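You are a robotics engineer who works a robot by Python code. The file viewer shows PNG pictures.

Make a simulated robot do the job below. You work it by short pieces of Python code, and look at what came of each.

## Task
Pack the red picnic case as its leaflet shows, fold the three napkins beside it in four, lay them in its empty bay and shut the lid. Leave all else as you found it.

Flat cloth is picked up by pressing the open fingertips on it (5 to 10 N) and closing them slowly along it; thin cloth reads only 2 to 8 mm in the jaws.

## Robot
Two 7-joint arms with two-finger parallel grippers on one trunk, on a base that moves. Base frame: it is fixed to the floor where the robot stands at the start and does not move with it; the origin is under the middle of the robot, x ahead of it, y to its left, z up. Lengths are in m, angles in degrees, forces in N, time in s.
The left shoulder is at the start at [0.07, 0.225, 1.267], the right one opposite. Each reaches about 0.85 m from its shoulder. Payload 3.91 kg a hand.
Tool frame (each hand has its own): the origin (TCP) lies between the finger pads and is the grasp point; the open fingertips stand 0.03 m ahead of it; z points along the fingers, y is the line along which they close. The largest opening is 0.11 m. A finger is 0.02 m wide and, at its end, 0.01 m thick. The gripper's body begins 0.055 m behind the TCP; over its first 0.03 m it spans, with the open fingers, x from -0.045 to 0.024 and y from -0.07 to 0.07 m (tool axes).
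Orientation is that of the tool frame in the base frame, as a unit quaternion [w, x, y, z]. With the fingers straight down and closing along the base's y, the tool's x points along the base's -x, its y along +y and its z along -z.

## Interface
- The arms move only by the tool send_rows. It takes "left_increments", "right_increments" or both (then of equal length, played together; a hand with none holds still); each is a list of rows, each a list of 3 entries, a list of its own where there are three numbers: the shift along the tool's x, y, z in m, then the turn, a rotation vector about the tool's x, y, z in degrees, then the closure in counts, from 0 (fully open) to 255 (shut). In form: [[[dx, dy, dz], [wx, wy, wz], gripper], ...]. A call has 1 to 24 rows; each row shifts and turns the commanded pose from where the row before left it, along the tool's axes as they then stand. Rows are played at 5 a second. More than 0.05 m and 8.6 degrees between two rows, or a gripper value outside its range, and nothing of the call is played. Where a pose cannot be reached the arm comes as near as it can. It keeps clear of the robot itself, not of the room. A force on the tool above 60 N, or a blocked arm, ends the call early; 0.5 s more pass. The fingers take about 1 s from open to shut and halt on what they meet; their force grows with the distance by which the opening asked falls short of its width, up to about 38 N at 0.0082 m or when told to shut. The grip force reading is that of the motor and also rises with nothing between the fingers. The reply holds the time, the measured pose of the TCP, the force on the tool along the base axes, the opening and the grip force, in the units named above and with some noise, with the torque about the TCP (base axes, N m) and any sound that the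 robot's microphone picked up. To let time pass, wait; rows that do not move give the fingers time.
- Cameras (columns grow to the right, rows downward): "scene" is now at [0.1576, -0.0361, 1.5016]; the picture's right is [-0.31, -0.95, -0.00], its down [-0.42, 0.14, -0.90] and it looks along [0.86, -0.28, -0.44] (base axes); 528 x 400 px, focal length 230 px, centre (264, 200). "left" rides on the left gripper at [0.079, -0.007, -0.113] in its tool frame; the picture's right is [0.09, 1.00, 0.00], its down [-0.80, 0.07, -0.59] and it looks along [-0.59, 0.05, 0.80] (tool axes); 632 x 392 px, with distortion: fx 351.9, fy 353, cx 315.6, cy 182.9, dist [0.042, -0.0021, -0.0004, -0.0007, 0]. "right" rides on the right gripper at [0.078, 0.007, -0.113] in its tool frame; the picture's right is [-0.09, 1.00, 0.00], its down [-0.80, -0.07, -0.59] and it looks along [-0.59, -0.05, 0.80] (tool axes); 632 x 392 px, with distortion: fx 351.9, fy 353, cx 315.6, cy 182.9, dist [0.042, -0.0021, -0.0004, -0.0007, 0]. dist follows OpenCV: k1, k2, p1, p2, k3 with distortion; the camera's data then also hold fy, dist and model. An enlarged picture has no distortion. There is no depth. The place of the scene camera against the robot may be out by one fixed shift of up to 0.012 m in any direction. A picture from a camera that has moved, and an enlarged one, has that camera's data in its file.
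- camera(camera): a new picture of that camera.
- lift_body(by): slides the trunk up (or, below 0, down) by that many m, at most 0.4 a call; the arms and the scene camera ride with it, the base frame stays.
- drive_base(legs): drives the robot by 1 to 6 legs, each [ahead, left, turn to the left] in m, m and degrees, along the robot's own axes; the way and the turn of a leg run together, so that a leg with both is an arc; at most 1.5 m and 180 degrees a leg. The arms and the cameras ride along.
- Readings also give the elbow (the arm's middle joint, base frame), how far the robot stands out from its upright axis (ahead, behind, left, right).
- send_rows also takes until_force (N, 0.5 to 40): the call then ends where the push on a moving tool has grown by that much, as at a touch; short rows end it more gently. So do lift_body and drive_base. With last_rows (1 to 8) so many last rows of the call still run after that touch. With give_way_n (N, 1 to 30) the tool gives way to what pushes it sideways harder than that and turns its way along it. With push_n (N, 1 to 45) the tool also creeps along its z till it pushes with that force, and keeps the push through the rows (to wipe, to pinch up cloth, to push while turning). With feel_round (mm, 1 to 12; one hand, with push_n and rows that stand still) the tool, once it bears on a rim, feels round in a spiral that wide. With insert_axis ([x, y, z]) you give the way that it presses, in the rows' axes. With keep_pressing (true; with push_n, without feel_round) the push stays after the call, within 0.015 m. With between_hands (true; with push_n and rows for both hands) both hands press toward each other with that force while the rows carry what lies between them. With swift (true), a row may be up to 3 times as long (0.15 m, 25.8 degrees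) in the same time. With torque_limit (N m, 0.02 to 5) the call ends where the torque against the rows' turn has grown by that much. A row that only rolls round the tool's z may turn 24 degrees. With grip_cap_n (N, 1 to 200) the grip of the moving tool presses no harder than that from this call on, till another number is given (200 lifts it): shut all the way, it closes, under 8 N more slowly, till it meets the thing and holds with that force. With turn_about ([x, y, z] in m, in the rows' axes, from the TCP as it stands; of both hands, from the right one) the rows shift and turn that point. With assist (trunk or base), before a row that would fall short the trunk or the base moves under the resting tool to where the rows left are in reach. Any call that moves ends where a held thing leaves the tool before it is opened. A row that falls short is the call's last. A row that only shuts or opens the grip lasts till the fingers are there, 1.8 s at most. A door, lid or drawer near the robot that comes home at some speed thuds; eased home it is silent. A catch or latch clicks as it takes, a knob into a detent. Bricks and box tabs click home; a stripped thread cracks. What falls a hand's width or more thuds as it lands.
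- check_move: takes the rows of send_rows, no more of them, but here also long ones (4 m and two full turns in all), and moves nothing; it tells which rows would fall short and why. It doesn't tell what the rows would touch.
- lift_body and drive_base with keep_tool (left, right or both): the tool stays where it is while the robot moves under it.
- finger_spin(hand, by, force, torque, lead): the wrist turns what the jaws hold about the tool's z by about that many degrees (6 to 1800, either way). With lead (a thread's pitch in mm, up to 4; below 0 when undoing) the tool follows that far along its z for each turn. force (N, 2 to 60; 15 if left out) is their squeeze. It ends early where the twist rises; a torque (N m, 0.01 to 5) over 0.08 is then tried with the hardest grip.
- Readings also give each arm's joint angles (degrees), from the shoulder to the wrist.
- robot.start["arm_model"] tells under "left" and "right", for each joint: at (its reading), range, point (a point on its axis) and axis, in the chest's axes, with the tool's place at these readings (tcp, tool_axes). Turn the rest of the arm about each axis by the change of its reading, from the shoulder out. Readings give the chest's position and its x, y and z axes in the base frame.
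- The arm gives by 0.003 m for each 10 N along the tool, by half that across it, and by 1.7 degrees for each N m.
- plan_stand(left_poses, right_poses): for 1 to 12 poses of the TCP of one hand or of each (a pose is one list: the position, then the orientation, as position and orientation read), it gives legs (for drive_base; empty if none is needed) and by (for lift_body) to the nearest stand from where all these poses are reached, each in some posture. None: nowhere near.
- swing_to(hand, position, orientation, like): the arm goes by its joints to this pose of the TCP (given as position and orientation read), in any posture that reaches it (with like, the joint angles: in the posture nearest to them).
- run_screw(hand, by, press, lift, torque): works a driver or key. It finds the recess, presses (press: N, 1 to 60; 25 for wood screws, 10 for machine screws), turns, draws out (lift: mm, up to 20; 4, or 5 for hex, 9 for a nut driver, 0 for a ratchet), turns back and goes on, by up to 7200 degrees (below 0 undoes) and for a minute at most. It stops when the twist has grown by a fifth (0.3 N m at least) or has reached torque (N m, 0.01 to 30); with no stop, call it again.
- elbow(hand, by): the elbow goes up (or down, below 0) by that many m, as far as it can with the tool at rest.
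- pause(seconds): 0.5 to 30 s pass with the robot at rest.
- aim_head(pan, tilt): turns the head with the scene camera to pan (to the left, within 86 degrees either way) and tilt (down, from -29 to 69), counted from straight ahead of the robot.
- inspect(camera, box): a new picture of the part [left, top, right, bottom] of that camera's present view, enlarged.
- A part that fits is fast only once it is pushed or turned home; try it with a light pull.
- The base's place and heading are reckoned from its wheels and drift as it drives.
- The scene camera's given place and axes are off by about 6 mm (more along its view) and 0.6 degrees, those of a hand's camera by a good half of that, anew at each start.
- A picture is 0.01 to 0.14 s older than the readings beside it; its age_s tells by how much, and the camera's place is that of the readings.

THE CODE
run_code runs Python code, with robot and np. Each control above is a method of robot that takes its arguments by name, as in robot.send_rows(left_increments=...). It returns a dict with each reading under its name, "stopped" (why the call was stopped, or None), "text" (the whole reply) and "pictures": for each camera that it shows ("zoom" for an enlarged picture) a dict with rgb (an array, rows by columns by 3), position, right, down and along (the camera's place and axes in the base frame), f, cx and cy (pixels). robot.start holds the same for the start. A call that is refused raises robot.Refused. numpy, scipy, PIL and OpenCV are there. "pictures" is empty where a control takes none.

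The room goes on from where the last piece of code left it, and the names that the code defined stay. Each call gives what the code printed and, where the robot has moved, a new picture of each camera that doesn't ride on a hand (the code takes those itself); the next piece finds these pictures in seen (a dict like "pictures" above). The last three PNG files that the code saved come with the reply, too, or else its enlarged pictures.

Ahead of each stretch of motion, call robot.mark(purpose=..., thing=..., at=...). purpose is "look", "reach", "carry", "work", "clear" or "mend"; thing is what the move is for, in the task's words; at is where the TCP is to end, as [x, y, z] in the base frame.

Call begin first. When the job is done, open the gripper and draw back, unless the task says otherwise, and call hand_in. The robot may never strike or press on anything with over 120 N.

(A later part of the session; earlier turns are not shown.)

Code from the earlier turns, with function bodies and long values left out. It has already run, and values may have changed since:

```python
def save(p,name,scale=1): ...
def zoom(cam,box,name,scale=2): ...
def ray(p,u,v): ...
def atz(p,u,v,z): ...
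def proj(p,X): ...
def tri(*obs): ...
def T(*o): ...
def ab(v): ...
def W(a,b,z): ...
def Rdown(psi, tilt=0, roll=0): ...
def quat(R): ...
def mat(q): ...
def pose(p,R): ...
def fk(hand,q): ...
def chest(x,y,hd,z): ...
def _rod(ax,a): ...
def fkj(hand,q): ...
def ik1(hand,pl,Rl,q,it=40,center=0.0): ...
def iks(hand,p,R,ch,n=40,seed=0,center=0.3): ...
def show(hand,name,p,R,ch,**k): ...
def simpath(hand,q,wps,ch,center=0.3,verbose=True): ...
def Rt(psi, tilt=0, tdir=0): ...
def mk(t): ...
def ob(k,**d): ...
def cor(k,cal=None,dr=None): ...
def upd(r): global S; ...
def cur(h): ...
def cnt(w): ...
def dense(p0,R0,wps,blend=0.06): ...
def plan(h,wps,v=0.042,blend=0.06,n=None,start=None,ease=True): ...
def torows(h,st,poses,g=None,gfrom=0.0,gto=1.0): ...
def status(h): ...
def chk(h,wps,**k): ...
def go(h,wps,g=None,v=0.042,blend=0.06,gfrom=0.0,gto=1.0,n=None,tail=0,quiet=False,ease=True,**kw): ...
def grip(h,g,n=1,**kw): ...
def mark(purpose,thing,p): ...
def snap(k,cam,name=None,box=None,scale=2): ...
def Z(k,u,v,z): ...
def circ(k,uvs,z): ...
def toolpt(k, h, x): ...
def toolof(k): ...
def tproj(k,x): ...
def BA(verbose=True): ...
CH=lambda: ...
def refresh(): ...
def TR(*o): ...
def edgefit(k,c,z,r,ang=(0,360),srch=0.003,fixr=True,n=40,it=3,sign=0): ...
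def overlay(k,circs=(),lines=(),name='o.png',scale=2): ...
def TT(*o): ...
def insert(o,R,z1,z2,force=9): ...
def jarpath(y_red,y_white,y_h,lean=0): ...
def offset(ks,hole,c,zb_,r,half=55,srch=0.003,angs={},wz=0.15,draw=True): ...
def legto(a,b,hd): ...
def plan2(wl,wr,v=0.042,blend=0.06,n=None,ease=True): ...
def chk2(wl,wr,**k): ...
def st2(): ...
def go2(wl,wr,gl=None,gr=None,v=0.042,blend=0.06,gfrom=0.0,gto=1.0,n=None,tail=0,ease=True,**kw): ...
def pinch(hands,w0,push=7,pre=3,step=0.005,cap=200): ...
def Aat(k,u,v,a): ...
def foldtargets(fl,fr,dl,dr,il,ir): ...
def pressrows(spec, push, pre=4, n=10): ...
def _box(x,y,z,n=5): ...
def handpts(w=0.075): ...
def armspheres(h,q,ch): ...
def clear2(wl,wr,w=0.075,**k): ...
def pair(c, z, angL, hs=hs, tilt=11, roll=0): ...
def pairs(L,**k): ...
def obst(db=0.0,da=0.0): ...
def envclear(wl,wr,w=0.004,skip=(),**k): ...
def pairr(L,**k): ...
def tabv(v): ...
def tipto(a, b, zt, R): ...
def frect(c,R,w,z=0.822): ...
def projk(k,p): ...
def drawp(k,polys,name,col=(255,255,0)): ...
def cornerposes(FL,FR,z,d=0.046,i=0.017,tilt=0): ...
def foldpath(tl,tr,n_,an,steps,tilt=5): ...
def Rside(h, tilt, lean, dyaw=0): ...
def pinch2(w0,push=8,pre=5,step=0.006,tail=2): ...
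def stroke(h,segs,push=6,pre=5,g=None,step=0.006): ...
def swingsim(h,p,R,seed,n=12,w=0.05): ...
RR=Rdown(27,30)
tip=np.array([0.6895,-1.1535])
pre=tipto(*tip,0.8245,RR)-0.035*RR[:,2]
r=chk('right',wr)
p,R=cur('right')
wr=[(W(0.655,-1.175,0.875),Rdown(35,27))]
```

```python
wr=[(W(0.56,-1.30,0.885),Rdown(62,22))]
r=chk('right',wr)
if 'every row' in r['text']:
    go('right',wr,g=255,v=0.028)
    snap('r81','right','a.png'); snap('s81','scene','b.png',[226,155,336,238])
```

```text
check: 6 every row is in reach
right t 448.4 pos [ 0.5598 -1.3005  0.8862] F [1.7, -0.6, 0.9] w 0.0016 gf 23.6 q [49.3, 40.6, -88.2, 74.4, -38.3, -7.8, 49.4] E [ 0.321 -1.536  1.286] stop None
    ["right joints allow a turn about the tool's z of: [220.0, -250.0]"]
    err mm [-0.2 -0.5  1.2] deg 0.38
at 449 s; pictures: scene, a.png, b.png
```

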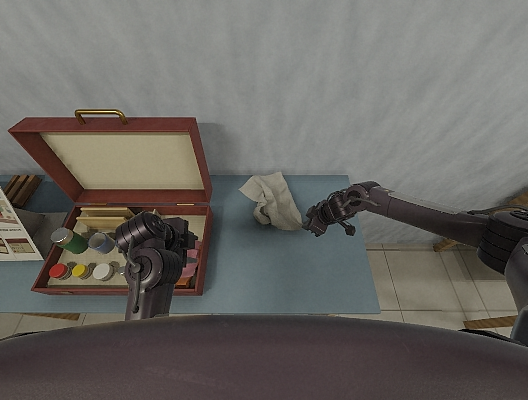

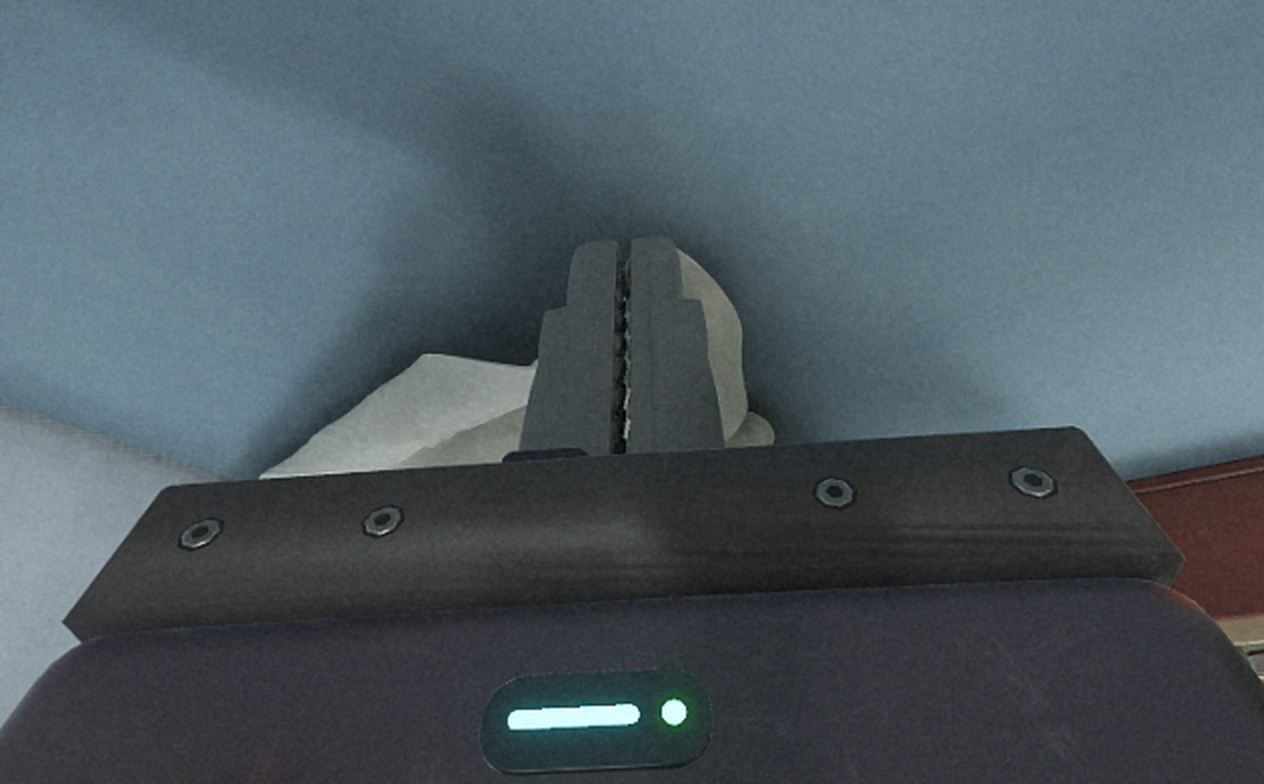

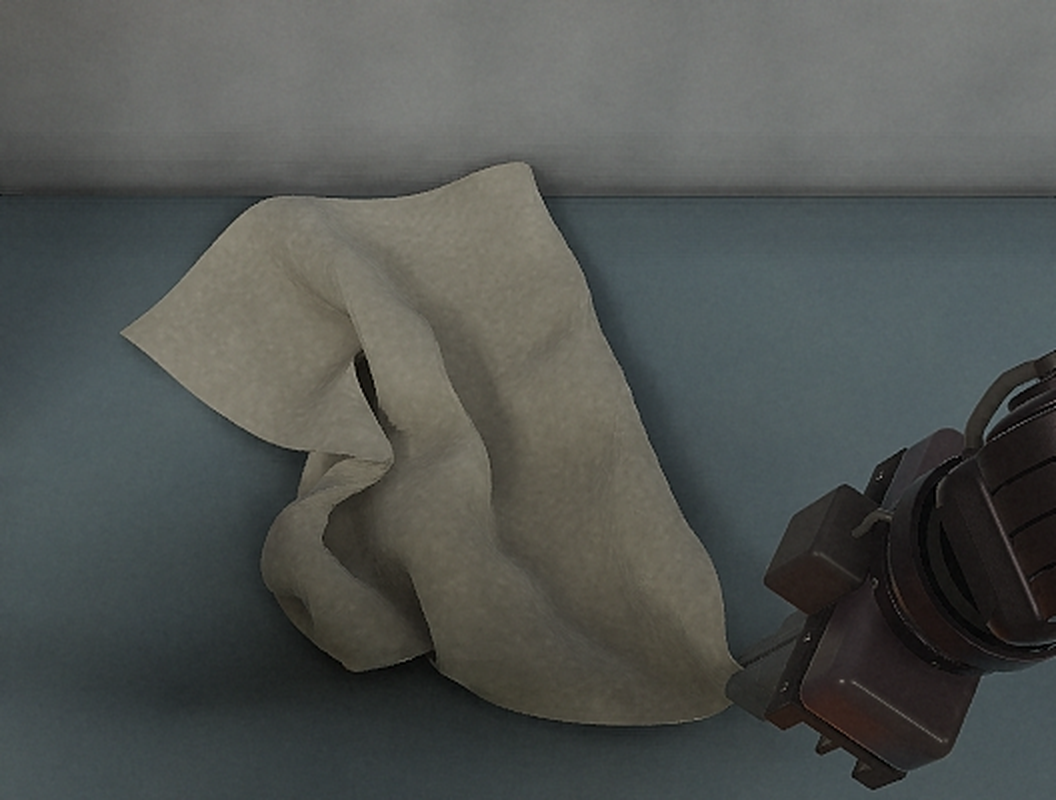

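```python
print(Z('s81',355,670,0.828),Z('s81',121,333,0.822),Z('s81',432,652,0.825))
RL=Rdown(-35,30)
pL=tipto(0.535,-1.055,0.925,RL)
q1=swingsim('left',pL,RL,[45,35,-85,95,-35,-35,85],n=9)
pr,Rr_=cur('right'); pts=np.array([ab(x) for x in (handpts(0.004)@Rr_.T+pr)]); print('right hand max b',pts[:,1].max(),'at z',pts[pts[:,1].argmax(),2], 'max b above 1.0',pts[pts[:,2]>0.98][:,1].max())
```

```text
[ 0.5871 -1.139   0.828 ] [ 0.7554 -1.0389  0.822 ] [ 0.596  -1.1699  0.825 ]
target q [ 39.  44. -80. 100. -27. -37.  75.] (array([[ 0.0659,  0.1574,  0.0001],
       [ 0.0659,  0.2274, -0.    ],
       [ 0.1065,  0.2901, -0.0502],
       [ 0.2126,  0.4223, -0.1758],
       [ 0.3597,  0.2007, -0.2799],
       [ 0.368 ,  0.1419, -0.3258],
       [ 0.3908,  0.1264, -0.3734]]),)
0.0 [ 0.4172 -0.941   1.04  ] z [ 0.2  -0.17 -0.96] min z 1.001 max a 0.467 min b -0.976 elbow [ 0.032  -0.9406  1.1662]
0.12 [ 0.4818 -0.9878  1.0662] z [ 0.37 -0.14 -0.92] min z 1.022 max a 0.533 min b -1.026 elbow [ 0.0712 -0.9108  1.1509]
0.25 [ 0.5258 -1.0412  1.0917] z [ 0.51 -0.16 -0.84] min z 1.044 max a 0.579 min b -1.079 elbow [ 0.1125 -0.8808  1.1442]
0.38 [ 0.5484 -1.0936  1.1068] z [ 0.61 -0.22 -0.76] min z 1.058 max a 0.602 min b -1.127 elbow [ 0.1538 -0.8508  1.1463]
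0.5 [ 0.5535 -1.1358  1.1041] z [ 0.65 -0.29 -0.7 ] min z 1.056 max a 0.607 min b -1.172 elbow [ 0.193 -0.821  1.157]
0.62 [ 0.5478 -1.158   1.0815] z [ 0.64 -0.36 -0.68] min z 1.037 max a 0.601 min b -1.198 elbow [ 0.2283 -0.7917  1.1756]
0.75 [ 0.5384 -1.1523  1.0423] z [ 0.58 -0.39 -0.71] min z 1.002 max a 0.591 min b -1.196 elbow [ 0.2577 -0.7632  1.2011]
0.88 [ 0.5299 -1.1148  0.9952] z [ 0.5  -0.37 -0.78] min z 0.960 max a 0.581 min b -1.162 elbow [ 0.2799 -0.7357  1.2319]
1.0 [ 0.5228 -1.0464  0.951 ] z [ 0.41 -0.29 -0.87] min z 0.920 max a 0.567 min b -1.095 elbow [ 0.2936 -0.7097  1.2662]
right hand max b -1.269463359441591 at z 0.9447440720242107 max b above 1.0 -1.2851624295994633
at 449 s; pictures: none, as the robot has not moved
```

```python
mark('reach','white napkin',W(0.58,-1.13,0.85))
r=upd(robot.swing_to(hand='left',position=[float(x) for x in pL],orientation=[float(x) for x in quat(RL)],like=[float(x) for x in q1]))
print(r['stopped']); st2()
snap('l82','left','a.png'); snap('s82','scene','b.png',[236,185,296,230])
```

```text
None
l t 453.6 pos [ 0.5227 -1.0463  0.9514] F [2.7, 0.5, 2.2] w 0.0505 gf 0.0 q [37, 45, -79, 101, -27, -38, 75]
r t 453.6 pos [ 0.56   -1.2998  0.8861] F [1.3, -0.6, 0.1] w 0.0016 gf 23.8 q [49, 41, -88, 74, -38, -8, 50]
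at 454 s; pictures: scene, a.png, b.png
```

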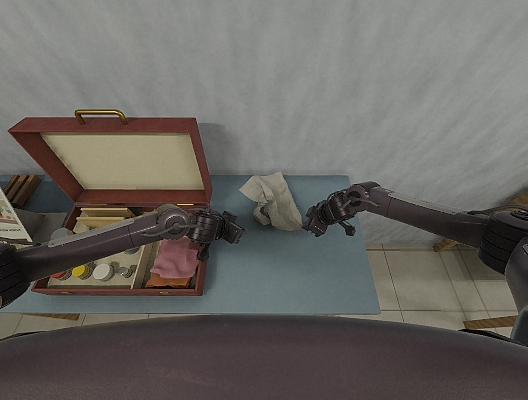

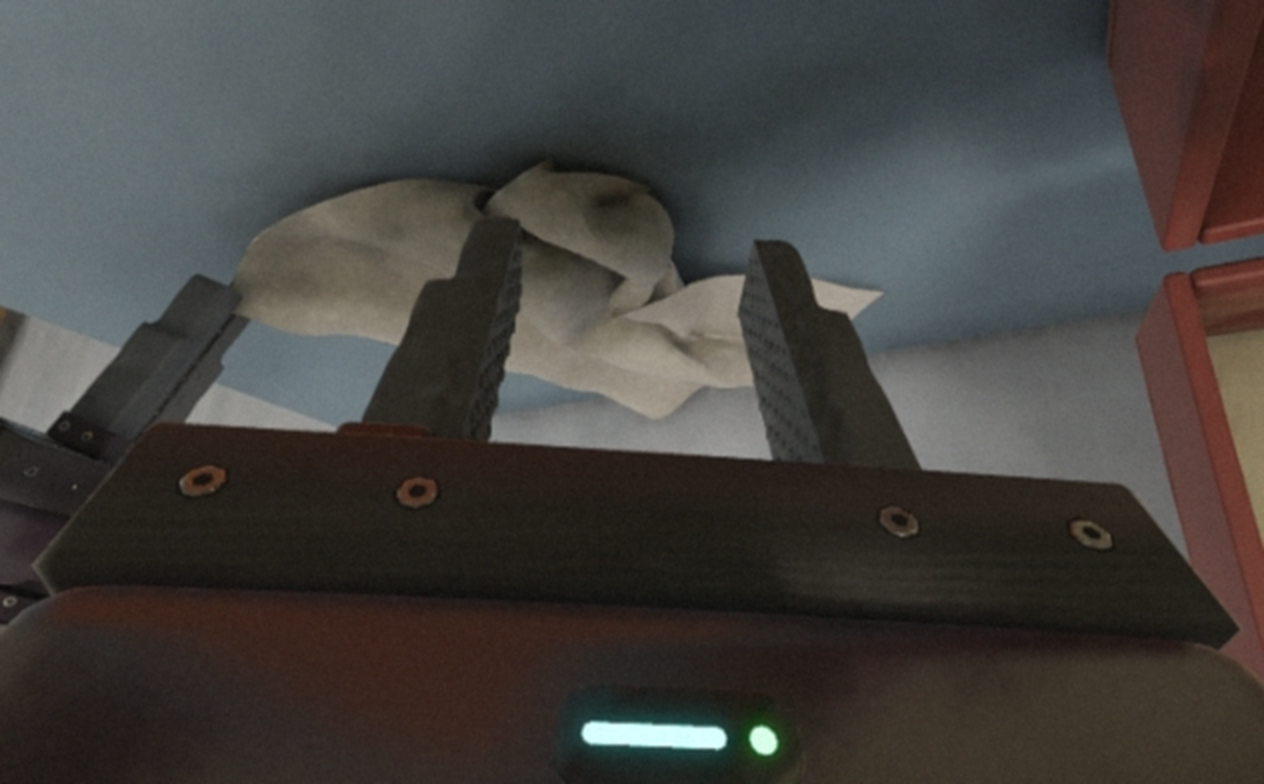

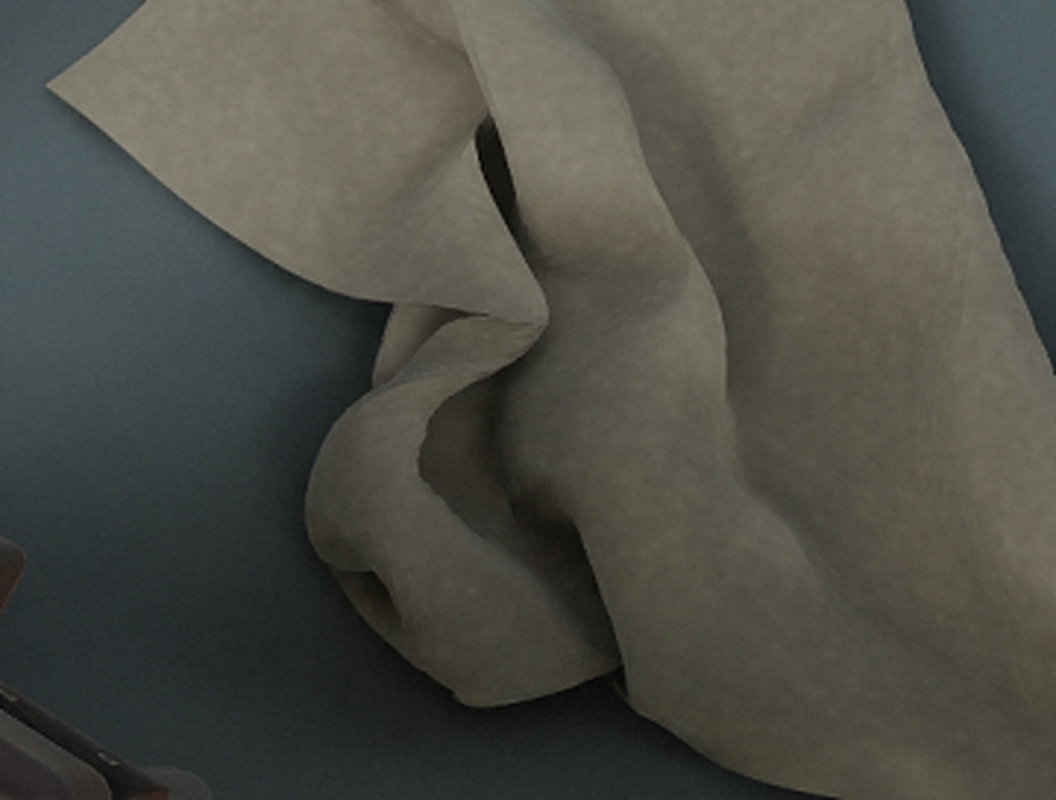

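```python
snap('l82a','left','a.png',[225,60,365,147])
print('tip',TR(('l82',550,160),('s82',455,692)),Z('l82',550,160,0.821))
print('hem top',TR(('l82',535,168),('s82',475,705)),'hem in',TR(('l82',490,205),('s82',622,665)))
```

```text
tip (array([ 0.5945, -1.1344,  0.8187]), [0.0004, 0.0004]) [ 0.5919 -1.1326  0.821 ]
hem top (array([ 0.5894, -1.1384,  0.8243]), [0.0005, 0.0005]) hem in (array([ 0.5987, -1.1703,  0.8249]), [0.001, 0.001])
at 454 s; pictures: a.png
```

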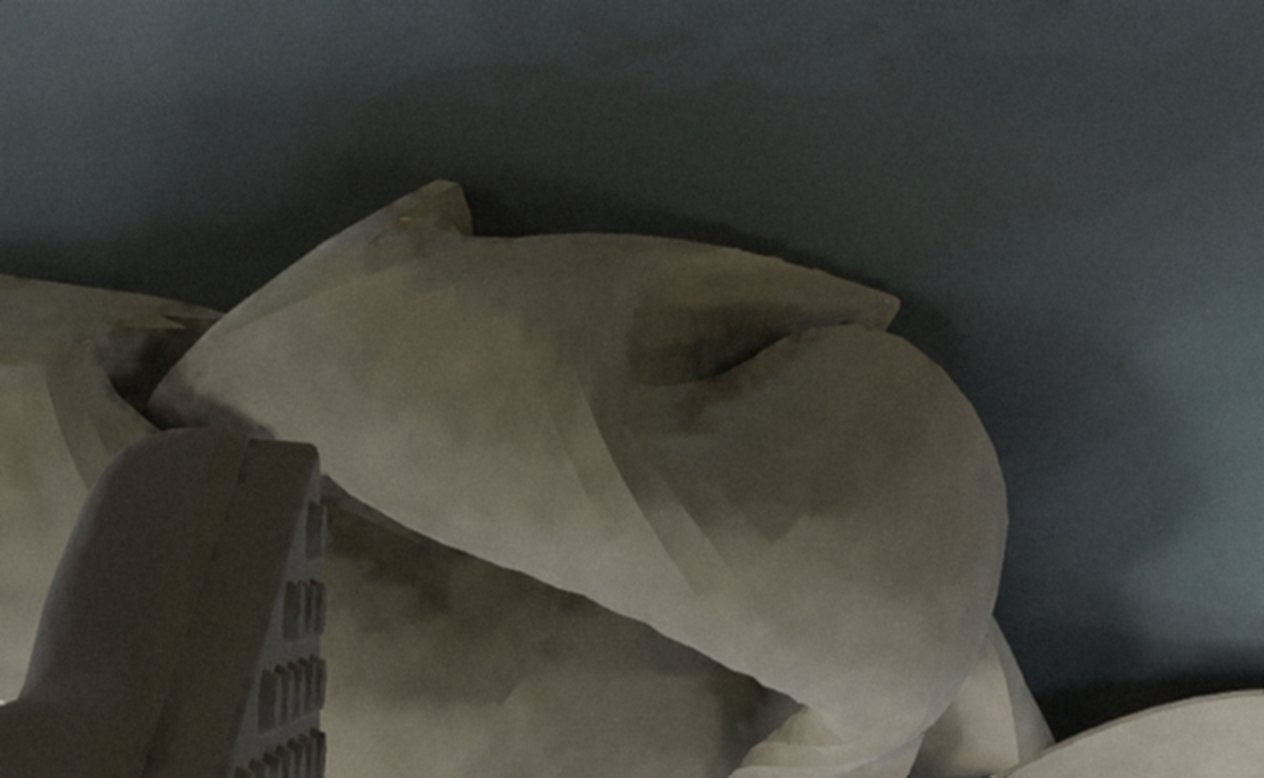

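```python
wr=[(W(0.385,-1.275,0.878),Rdown(40,12))]
wl=[cur('left')]
ok=chk2(wl,wr); cl=clear2(wl,wr,w=0.05)
mark('work','white napkin',W(0.385,-1.275,0.878))
if ok and cl>0.02:
    go('right',wr,g=255,v=0.028)
    snap('l83','left','a.png'); snap('s83','scene','b.png',[220,180,350,278])
```

```text
check: 6 every row is in reach
clearance hand-hand, arm-arm, hand-arm: [0.1685 0.217  0.1809] at [1 5 4] of 6 {'left': [37, 44, -78, 100, -28, -38, 74], 'right': [34, 49, -88, 103, -34, -40, 76]}
right t 455.7 pos [ 0.3847 -1.276   0.8778] F [1.6, -0.3, 0.8] w 0.0016 gf 23.3 q [34.6, 49.3, -89.9, 103.4, -33.6, -40.5, 76.2] E [ 0.256 -1.569  1.269] stop None
    ["right joints allow a turn about the tool's z of: [210.0, -280.0]"]
    err mm [-0.3 -1.  -0.2] deg 0.65
at 456 s; pictures: scene, a.png, b.png
```

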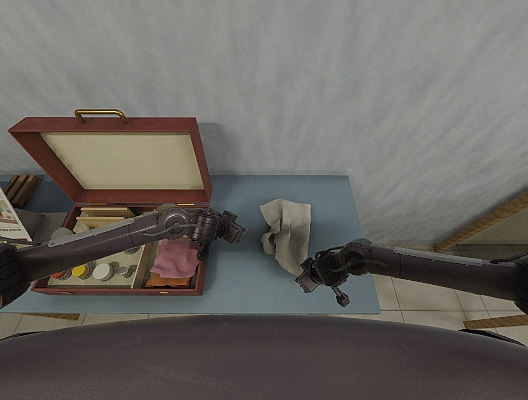

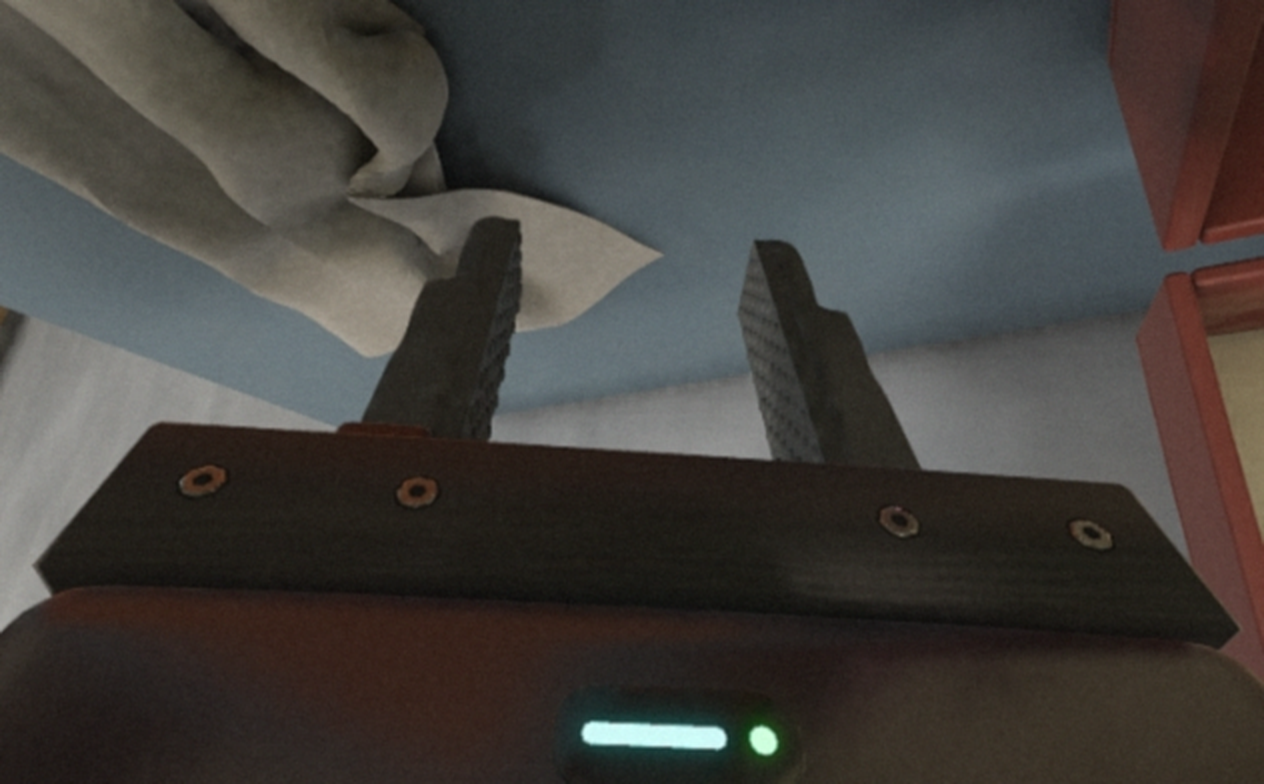

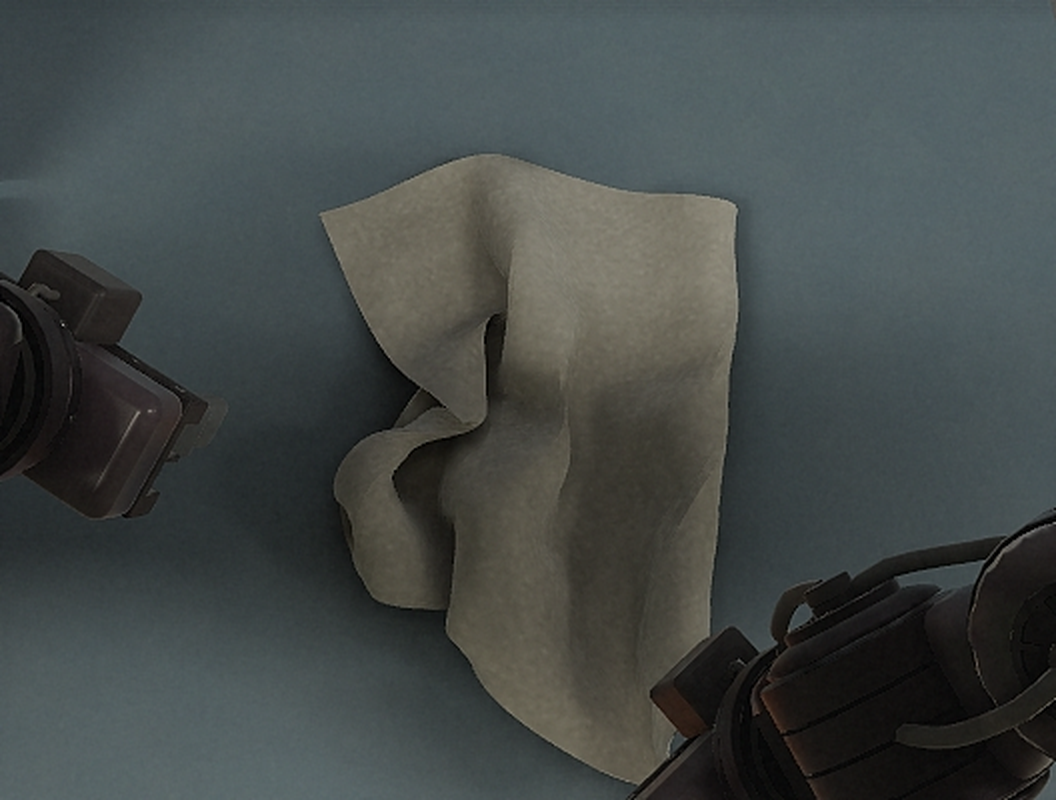

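```python
wr=[(W(0.46,-1.275,1.05),Rdown(55,14)),(W(0.54,-1.27,1.225),Rdown(70,18))]
wl=[cur('left')]
ok=chk2(wl,wr); cl=clear2(wl,wr,w=0.05)
mark('work','white napkin',W(0.54,-1.27,1.225))
if ok and cl>0.02:
    go('right',wr,g=255,v=0.035)
    snap('l84','left','a.png'); snap('s84','scene','b.png',[230,120,400,249]); snap('r84','right','c.png')
```

```text
check: 11 every row is in reach
clearance hand-hand, arm-arm, hand-arm: [0.1511 0.2068 0.1816] at [4 2 0] of 11 {'left': [36, 44, -77, 100, -28, -38, 74], 'right': [83, 50, -75, 109, -83, 3, 79]}
right t 459.0 pos [ 0.541  -1.2699  1.2245] F [0.8, -0.4, 0.5] w 0.0016 gf 23.5 q [99.2, 50.9, -94.3, 112.0, -72.8, 9.1, 82.6] E [ 0.339 -1.577  1.474] stop None
    ["right joints allow a turn about the tool's z of: [90.0, -260.0]"]
    err mm [ 1.   0.1 -0.5] deg 0.34
at 461 s; pictures: scene, a.png, b.png, c.png
```

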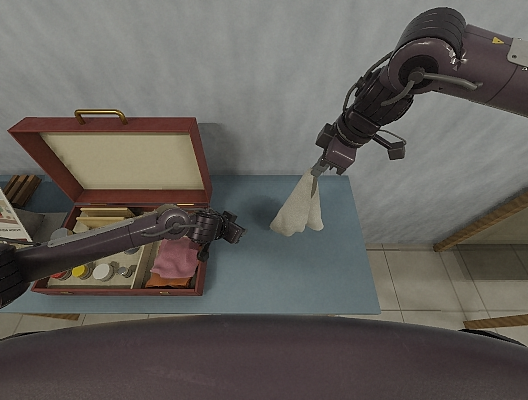

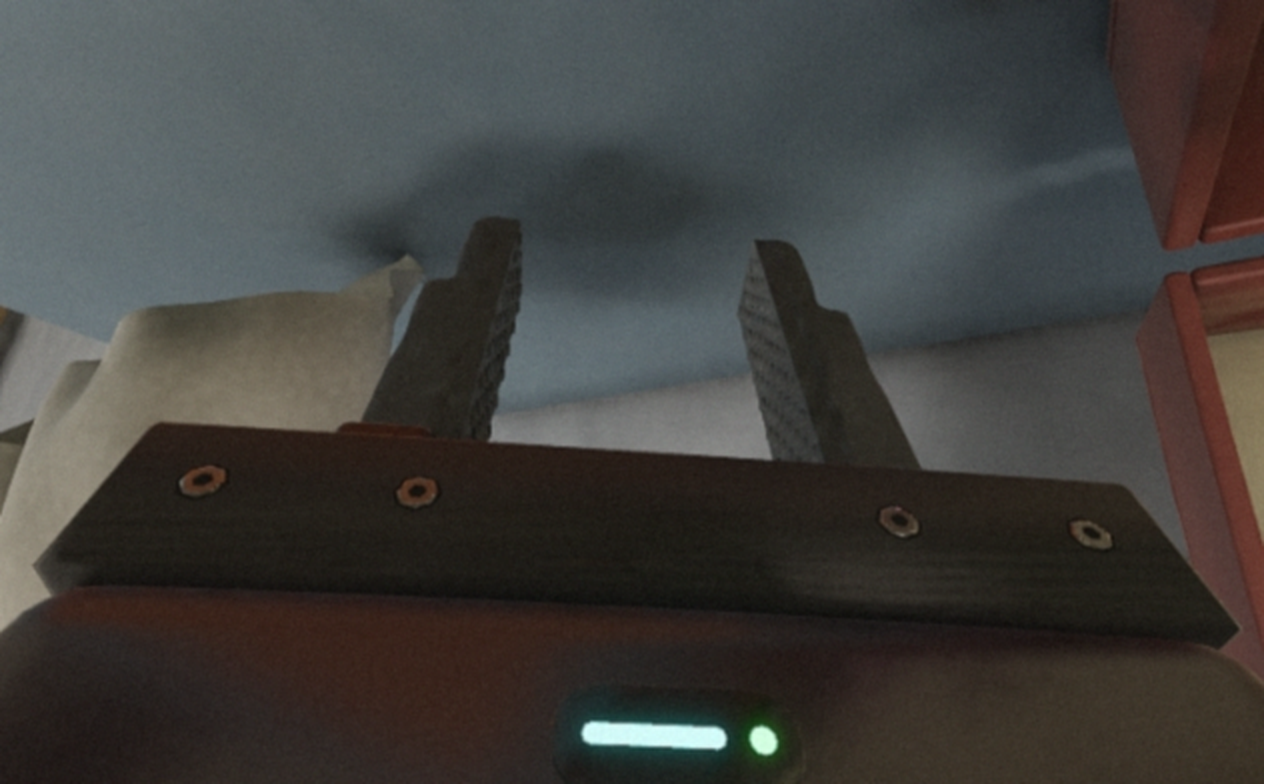

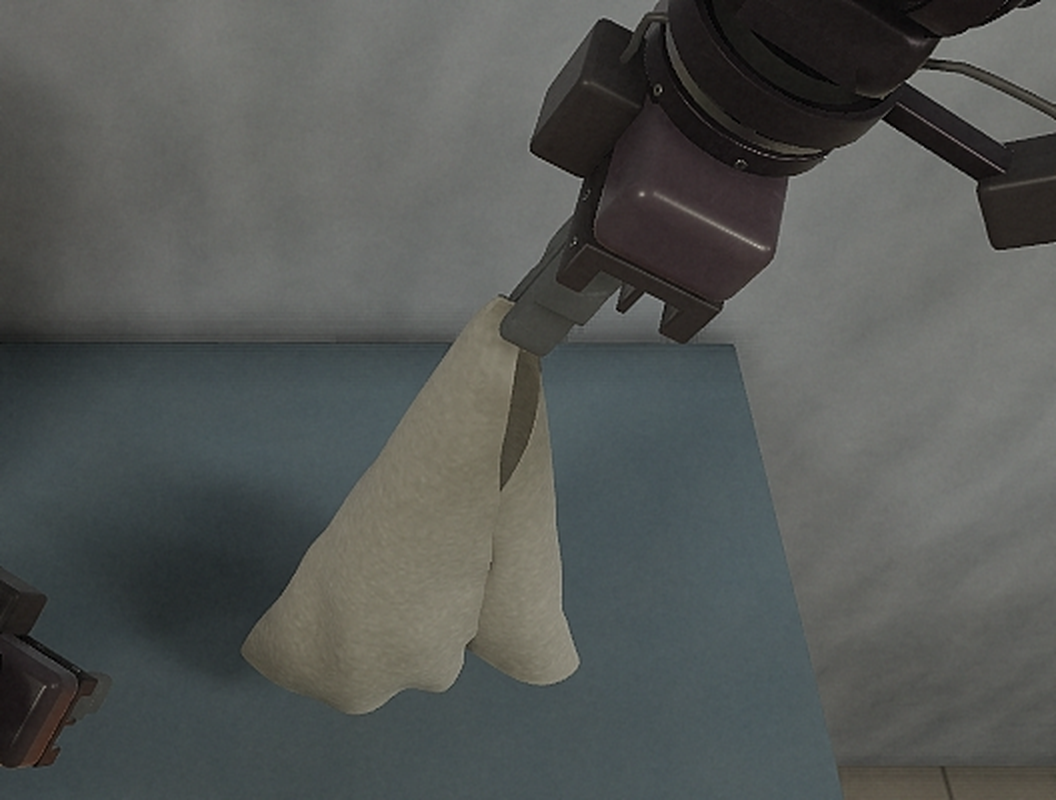

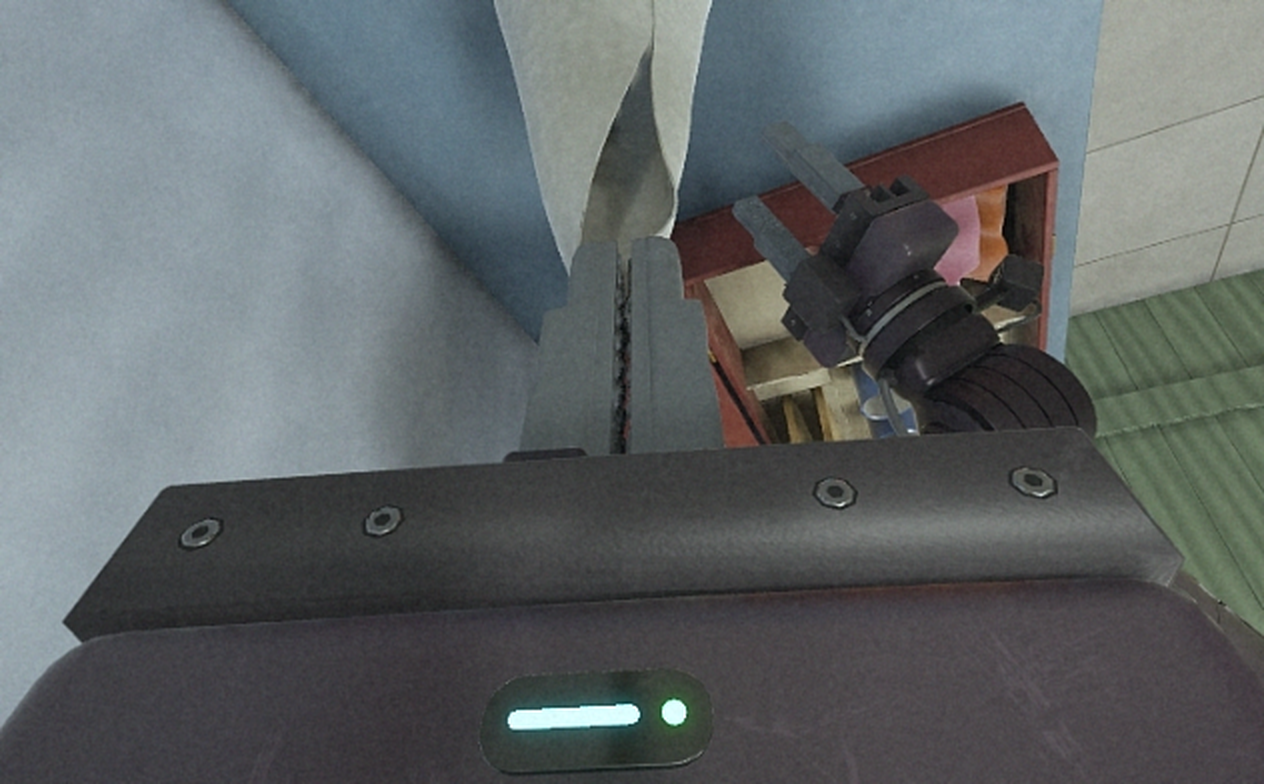

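```python
snap('s84a','scene','a.png',[266,190,332,240]); snap('l84a','left','b.png',[0,110,230,253]); snap('s84b','scene','c.png',[290,205,330,235])
print(Z('l84',410,258,0.83),Z('l84',410,258,0.85))
```

```text
[ 0.6099 -1.2278  0.83  ] [ 0.5885 -1.2007  0.85  ]
at 461 s; pictures: a.png, b.png, c.png
```

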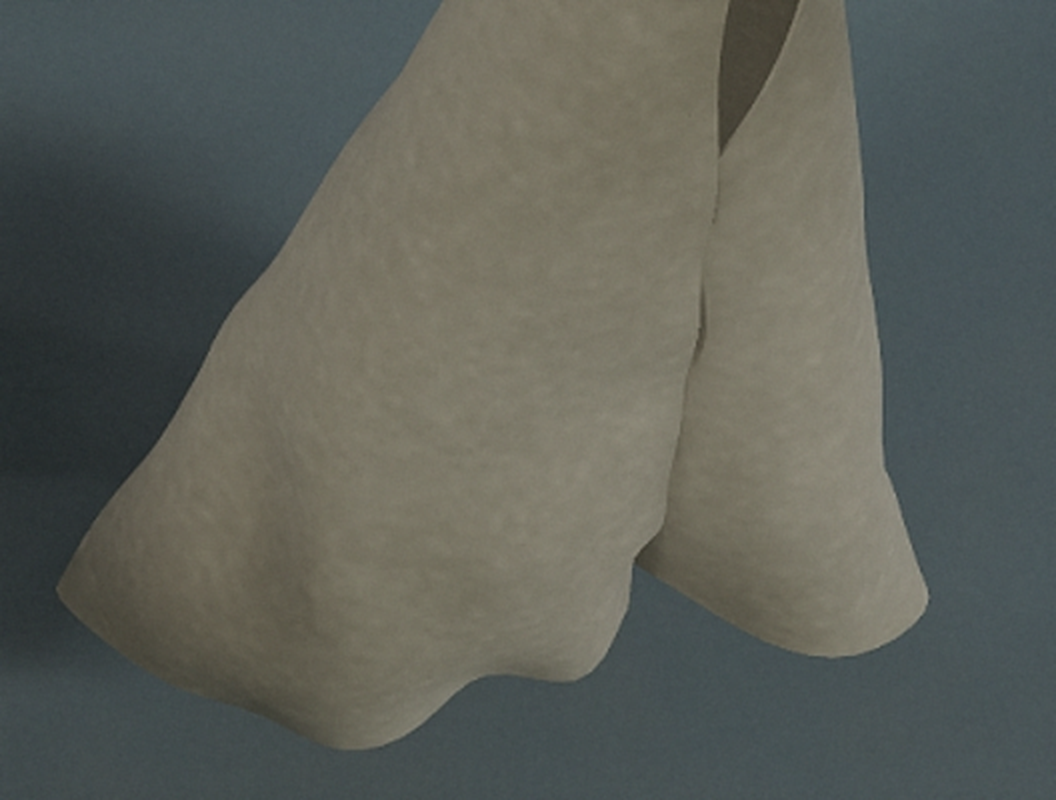

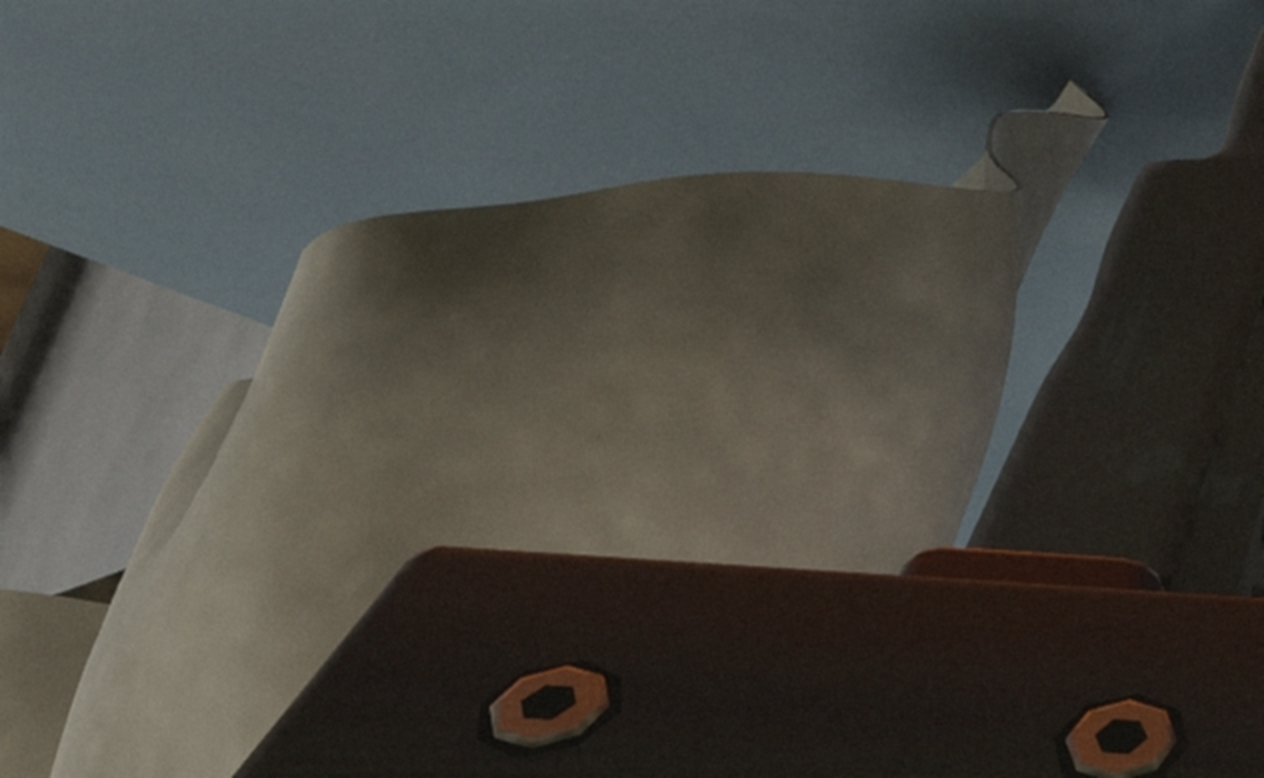

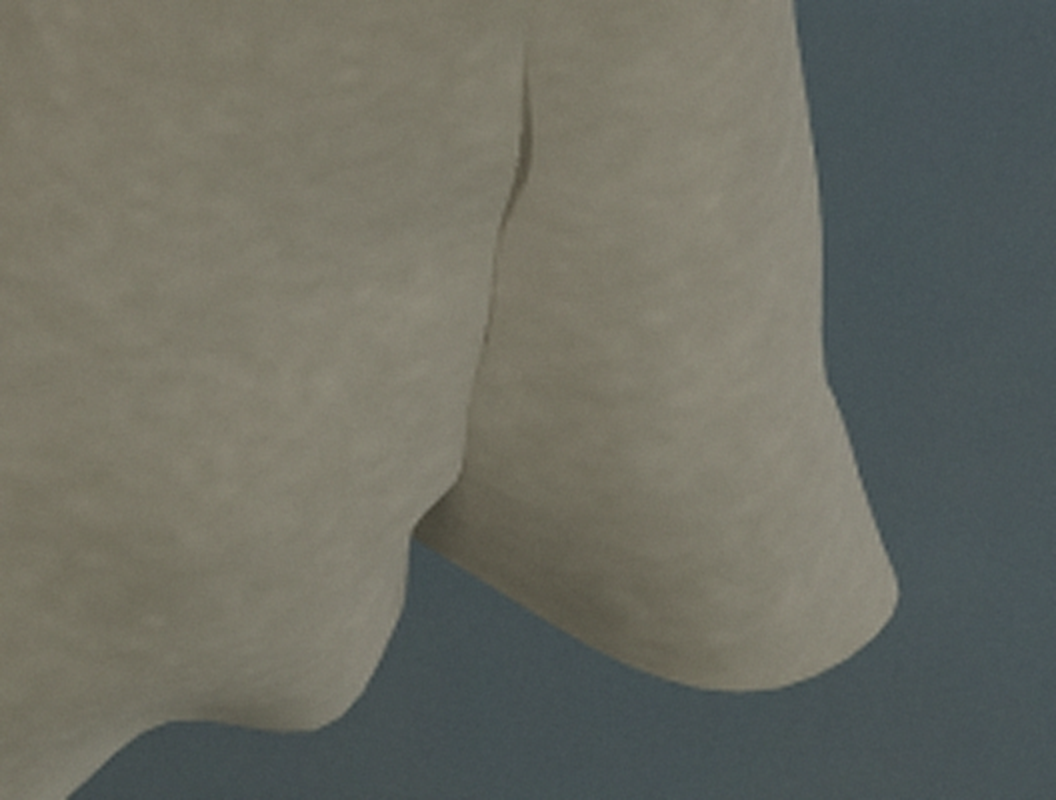

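```python
upd(robot.pause(seconds=8))
snap('s85','scene','a.png',[266,190,332,240]); snap('l85','left','b.png',[0,110,230,253]); snap('r85','right','c.png',[220,0,420,124])
pr,Rr_=cur('right'); clamp=ab(pr+0.02*Rr_[:,2]); print(clamp)
for uv in [(575,680),(632,570),(660,530),(350,748),(58,590),(830,657),(928,598)]:
    out=[]
    for z in (0.88,0.91,0.94,0.97):
        q=Z('s84a',*uv,z); out.append((q.round(3).tolist(),round(float(np.linalg.norm(q-clamp)),3)))
    print(uv,out)
print(TR(('s84a',350,748),('l84a',310,243)),TR(('s84a',575,680),('l84a',240,380)),TR(('s84a',58,590),('l84a',1015,188)))
```

```text
[ 0.5429 -1.264   1.2053]
(575, 680) [([0.53, -1.273, 0.88], 0.326), ([0.516, -1.268, 0.91], 0.296), ([0.503, -1.262, 0.94], 0.268), ([0.49, -1.257, 0.97], 0.241)]
(632, 570) [([0.556, -1.289, 0.88], 0.326), ([0.541, -1.283, 0.91], 0.296), ([0.527, -1.276, 0.94], 0.266), ([0.513, -1.27, 0.97], 0.237)]
(660, 530) [([0.565, -1.296, 0.88], 0.328), ([0.551, -1.29, 0.91], 0.296), ([0.536, -1.283, 0.94], 0.266), ([0.521, -1.277, 0.97], 0.237)]
(350, 748) [([0.515, -1.223, 0.88], 0.329), ([0.502, -1.22, 0.91], 0.301), ([0.489, -1.216, 0.94], 0.275), ([0.477, -1.213, 0.97], 0.25)]
(58, 590) [([0.553, -1.162, 0.88], 0.341), ([0.539, -1.161, 0.91], 0.313), ([0.525, -1.16, 0.94], 0.286), ([0.51, -1.159, 0.97], 0.26)]
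(830, 657) [([0.534, -1.33, 0.88], 0.332), ([0.521, -1.322, 0.91], 0.302), ([0.507, -1.314, 0.94], 0.272), ([0.494, -1.306, 0.97], 0.244)]
(928, 598) [([0.548, -1.353, 0.88], 0.337), ([0.534, -1.344, 0.91], 0.306), ([0.52, -1.336, 0.94], 0.276), ([0.506, -1.327, 0.97], 0.246)]
(array([ 0.501 , -1.2195,  0.9131]), [0.0003, 0.0003]) (array([ 0.5155, -1.2669,  0.9145]), [0.001, 0.001]) (array([ 0.546 , -1.1609,  0.8969]), [0.0009, 0.0009])
at 469 s; pictures: scene, a.png, b.png, c.png
```

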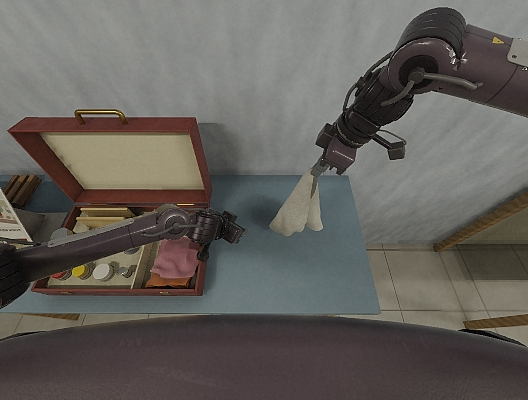

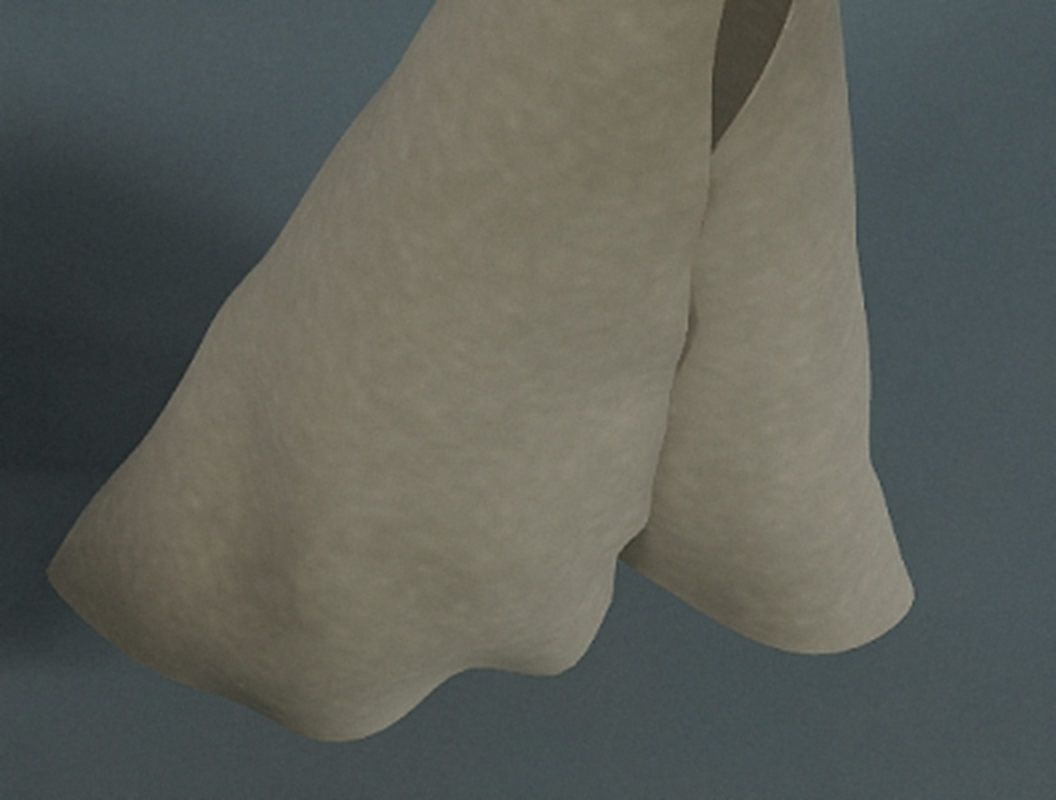

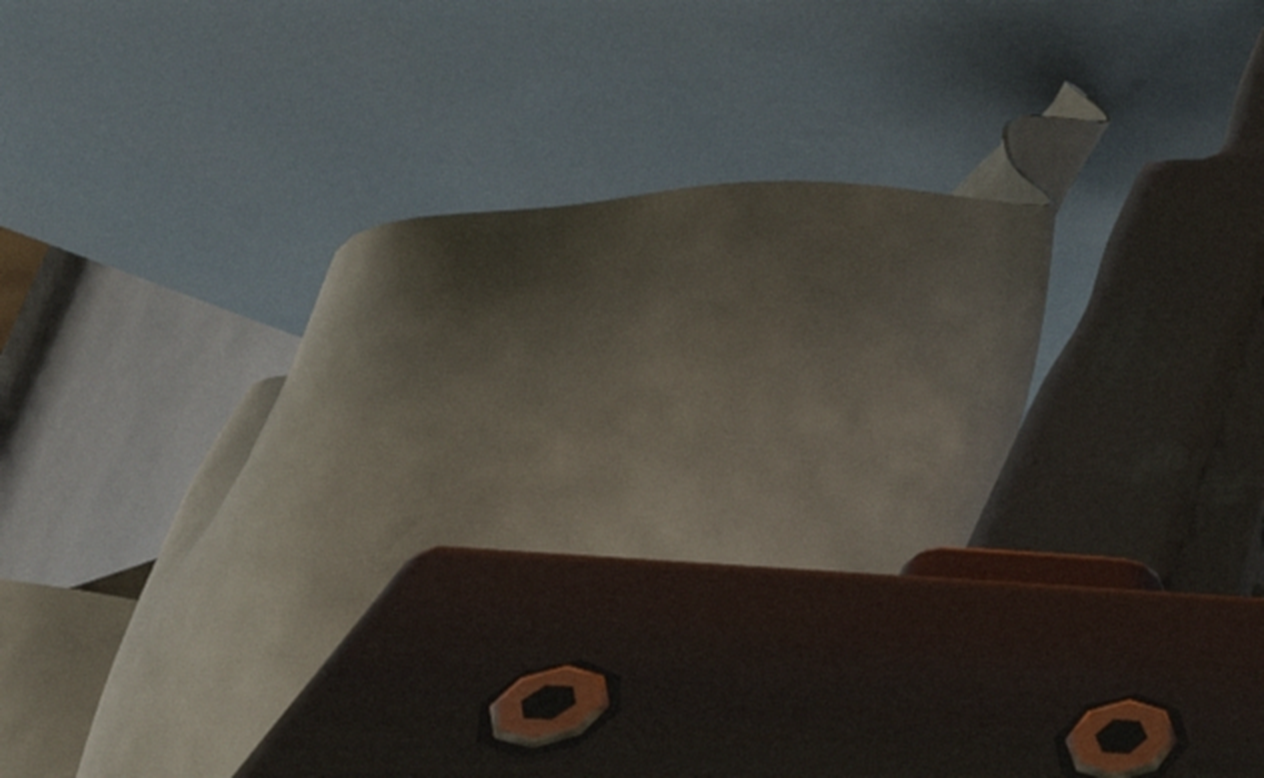

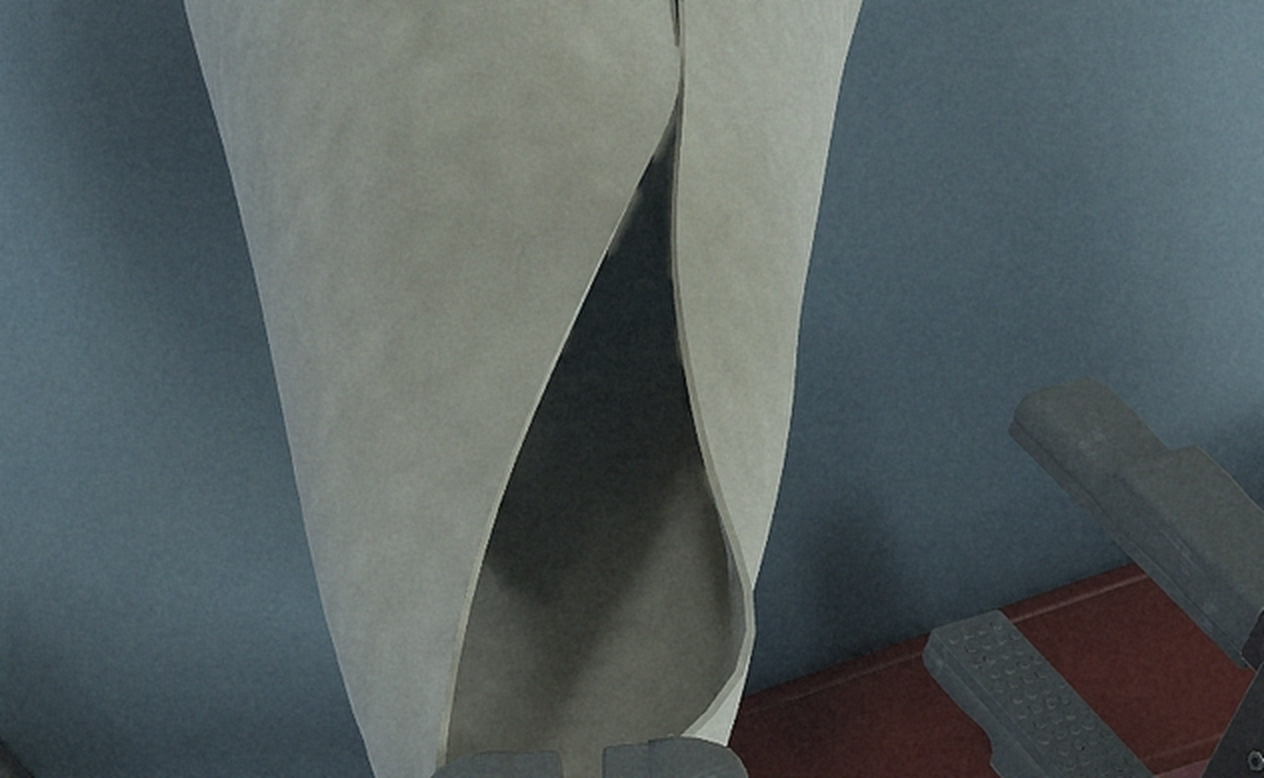

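```python
RRh=Rdown(0,20)
wr=[(W(0.60,-1.17,1.26),RRh)]
RLg=Rdown(-25,65)
# lobe relative to the clamp, turned by -70 deg
d=np.array([0.5155-0.5429,-1.264+1.264]); th=np.radians(-70); d2=np.array([[np.cos(th),-np.sin(th)],[np.sin(th),np.cos(th)]])@d
cl2=ab(wr[0][0]+0.02*RRh[:,2]); lobe=np.array([cl2[0]+d2[0],cl2[1]+d2[1],0.9145+cl2[2]-1.2053]); print(lobe)
pre=W(*lobe)+np.array([0,0,0.012])-0.11*RLg[:,2]; print(ab(pre))
wl=[(pre,RLg)]
ok=chk2(wl,wr); cl=clear2(wl,wr,w=0.055); envclear(wl,wr,w=0.055)
wl2=wl+[(pre+0.105*RLg[:,2],RLg)]; chk2(wl2,wr); clear2(wl2,wr,w=0.055)
```

```text
[ 0.5975 -1.1443  0.9504]
[ 0.5071 -1.1021  1.0089]
check: 12 every row is in reach
clearance hand-hand, arm-arm, hand-arm: [0.1873 0.3033 0.1905] at [6 7 3] of 12 {'left': [25, 40, -92, 104, 44, -30, 38], 'right': [107, 20, -98, 96, -81, -4, 166]}
near: {}
check: 12 every row is in reach
clearance hand-hand, arm-arm, hand-arm: [0.1798 0.3061 0.1873] at [ 7 10 11] of 12 {'left': [30, 26, -87, 81, 32, -26, 49], 'right': [107, 20, -98, 96, -81, -4, 166]}
at 469 s; pictures: scene
```

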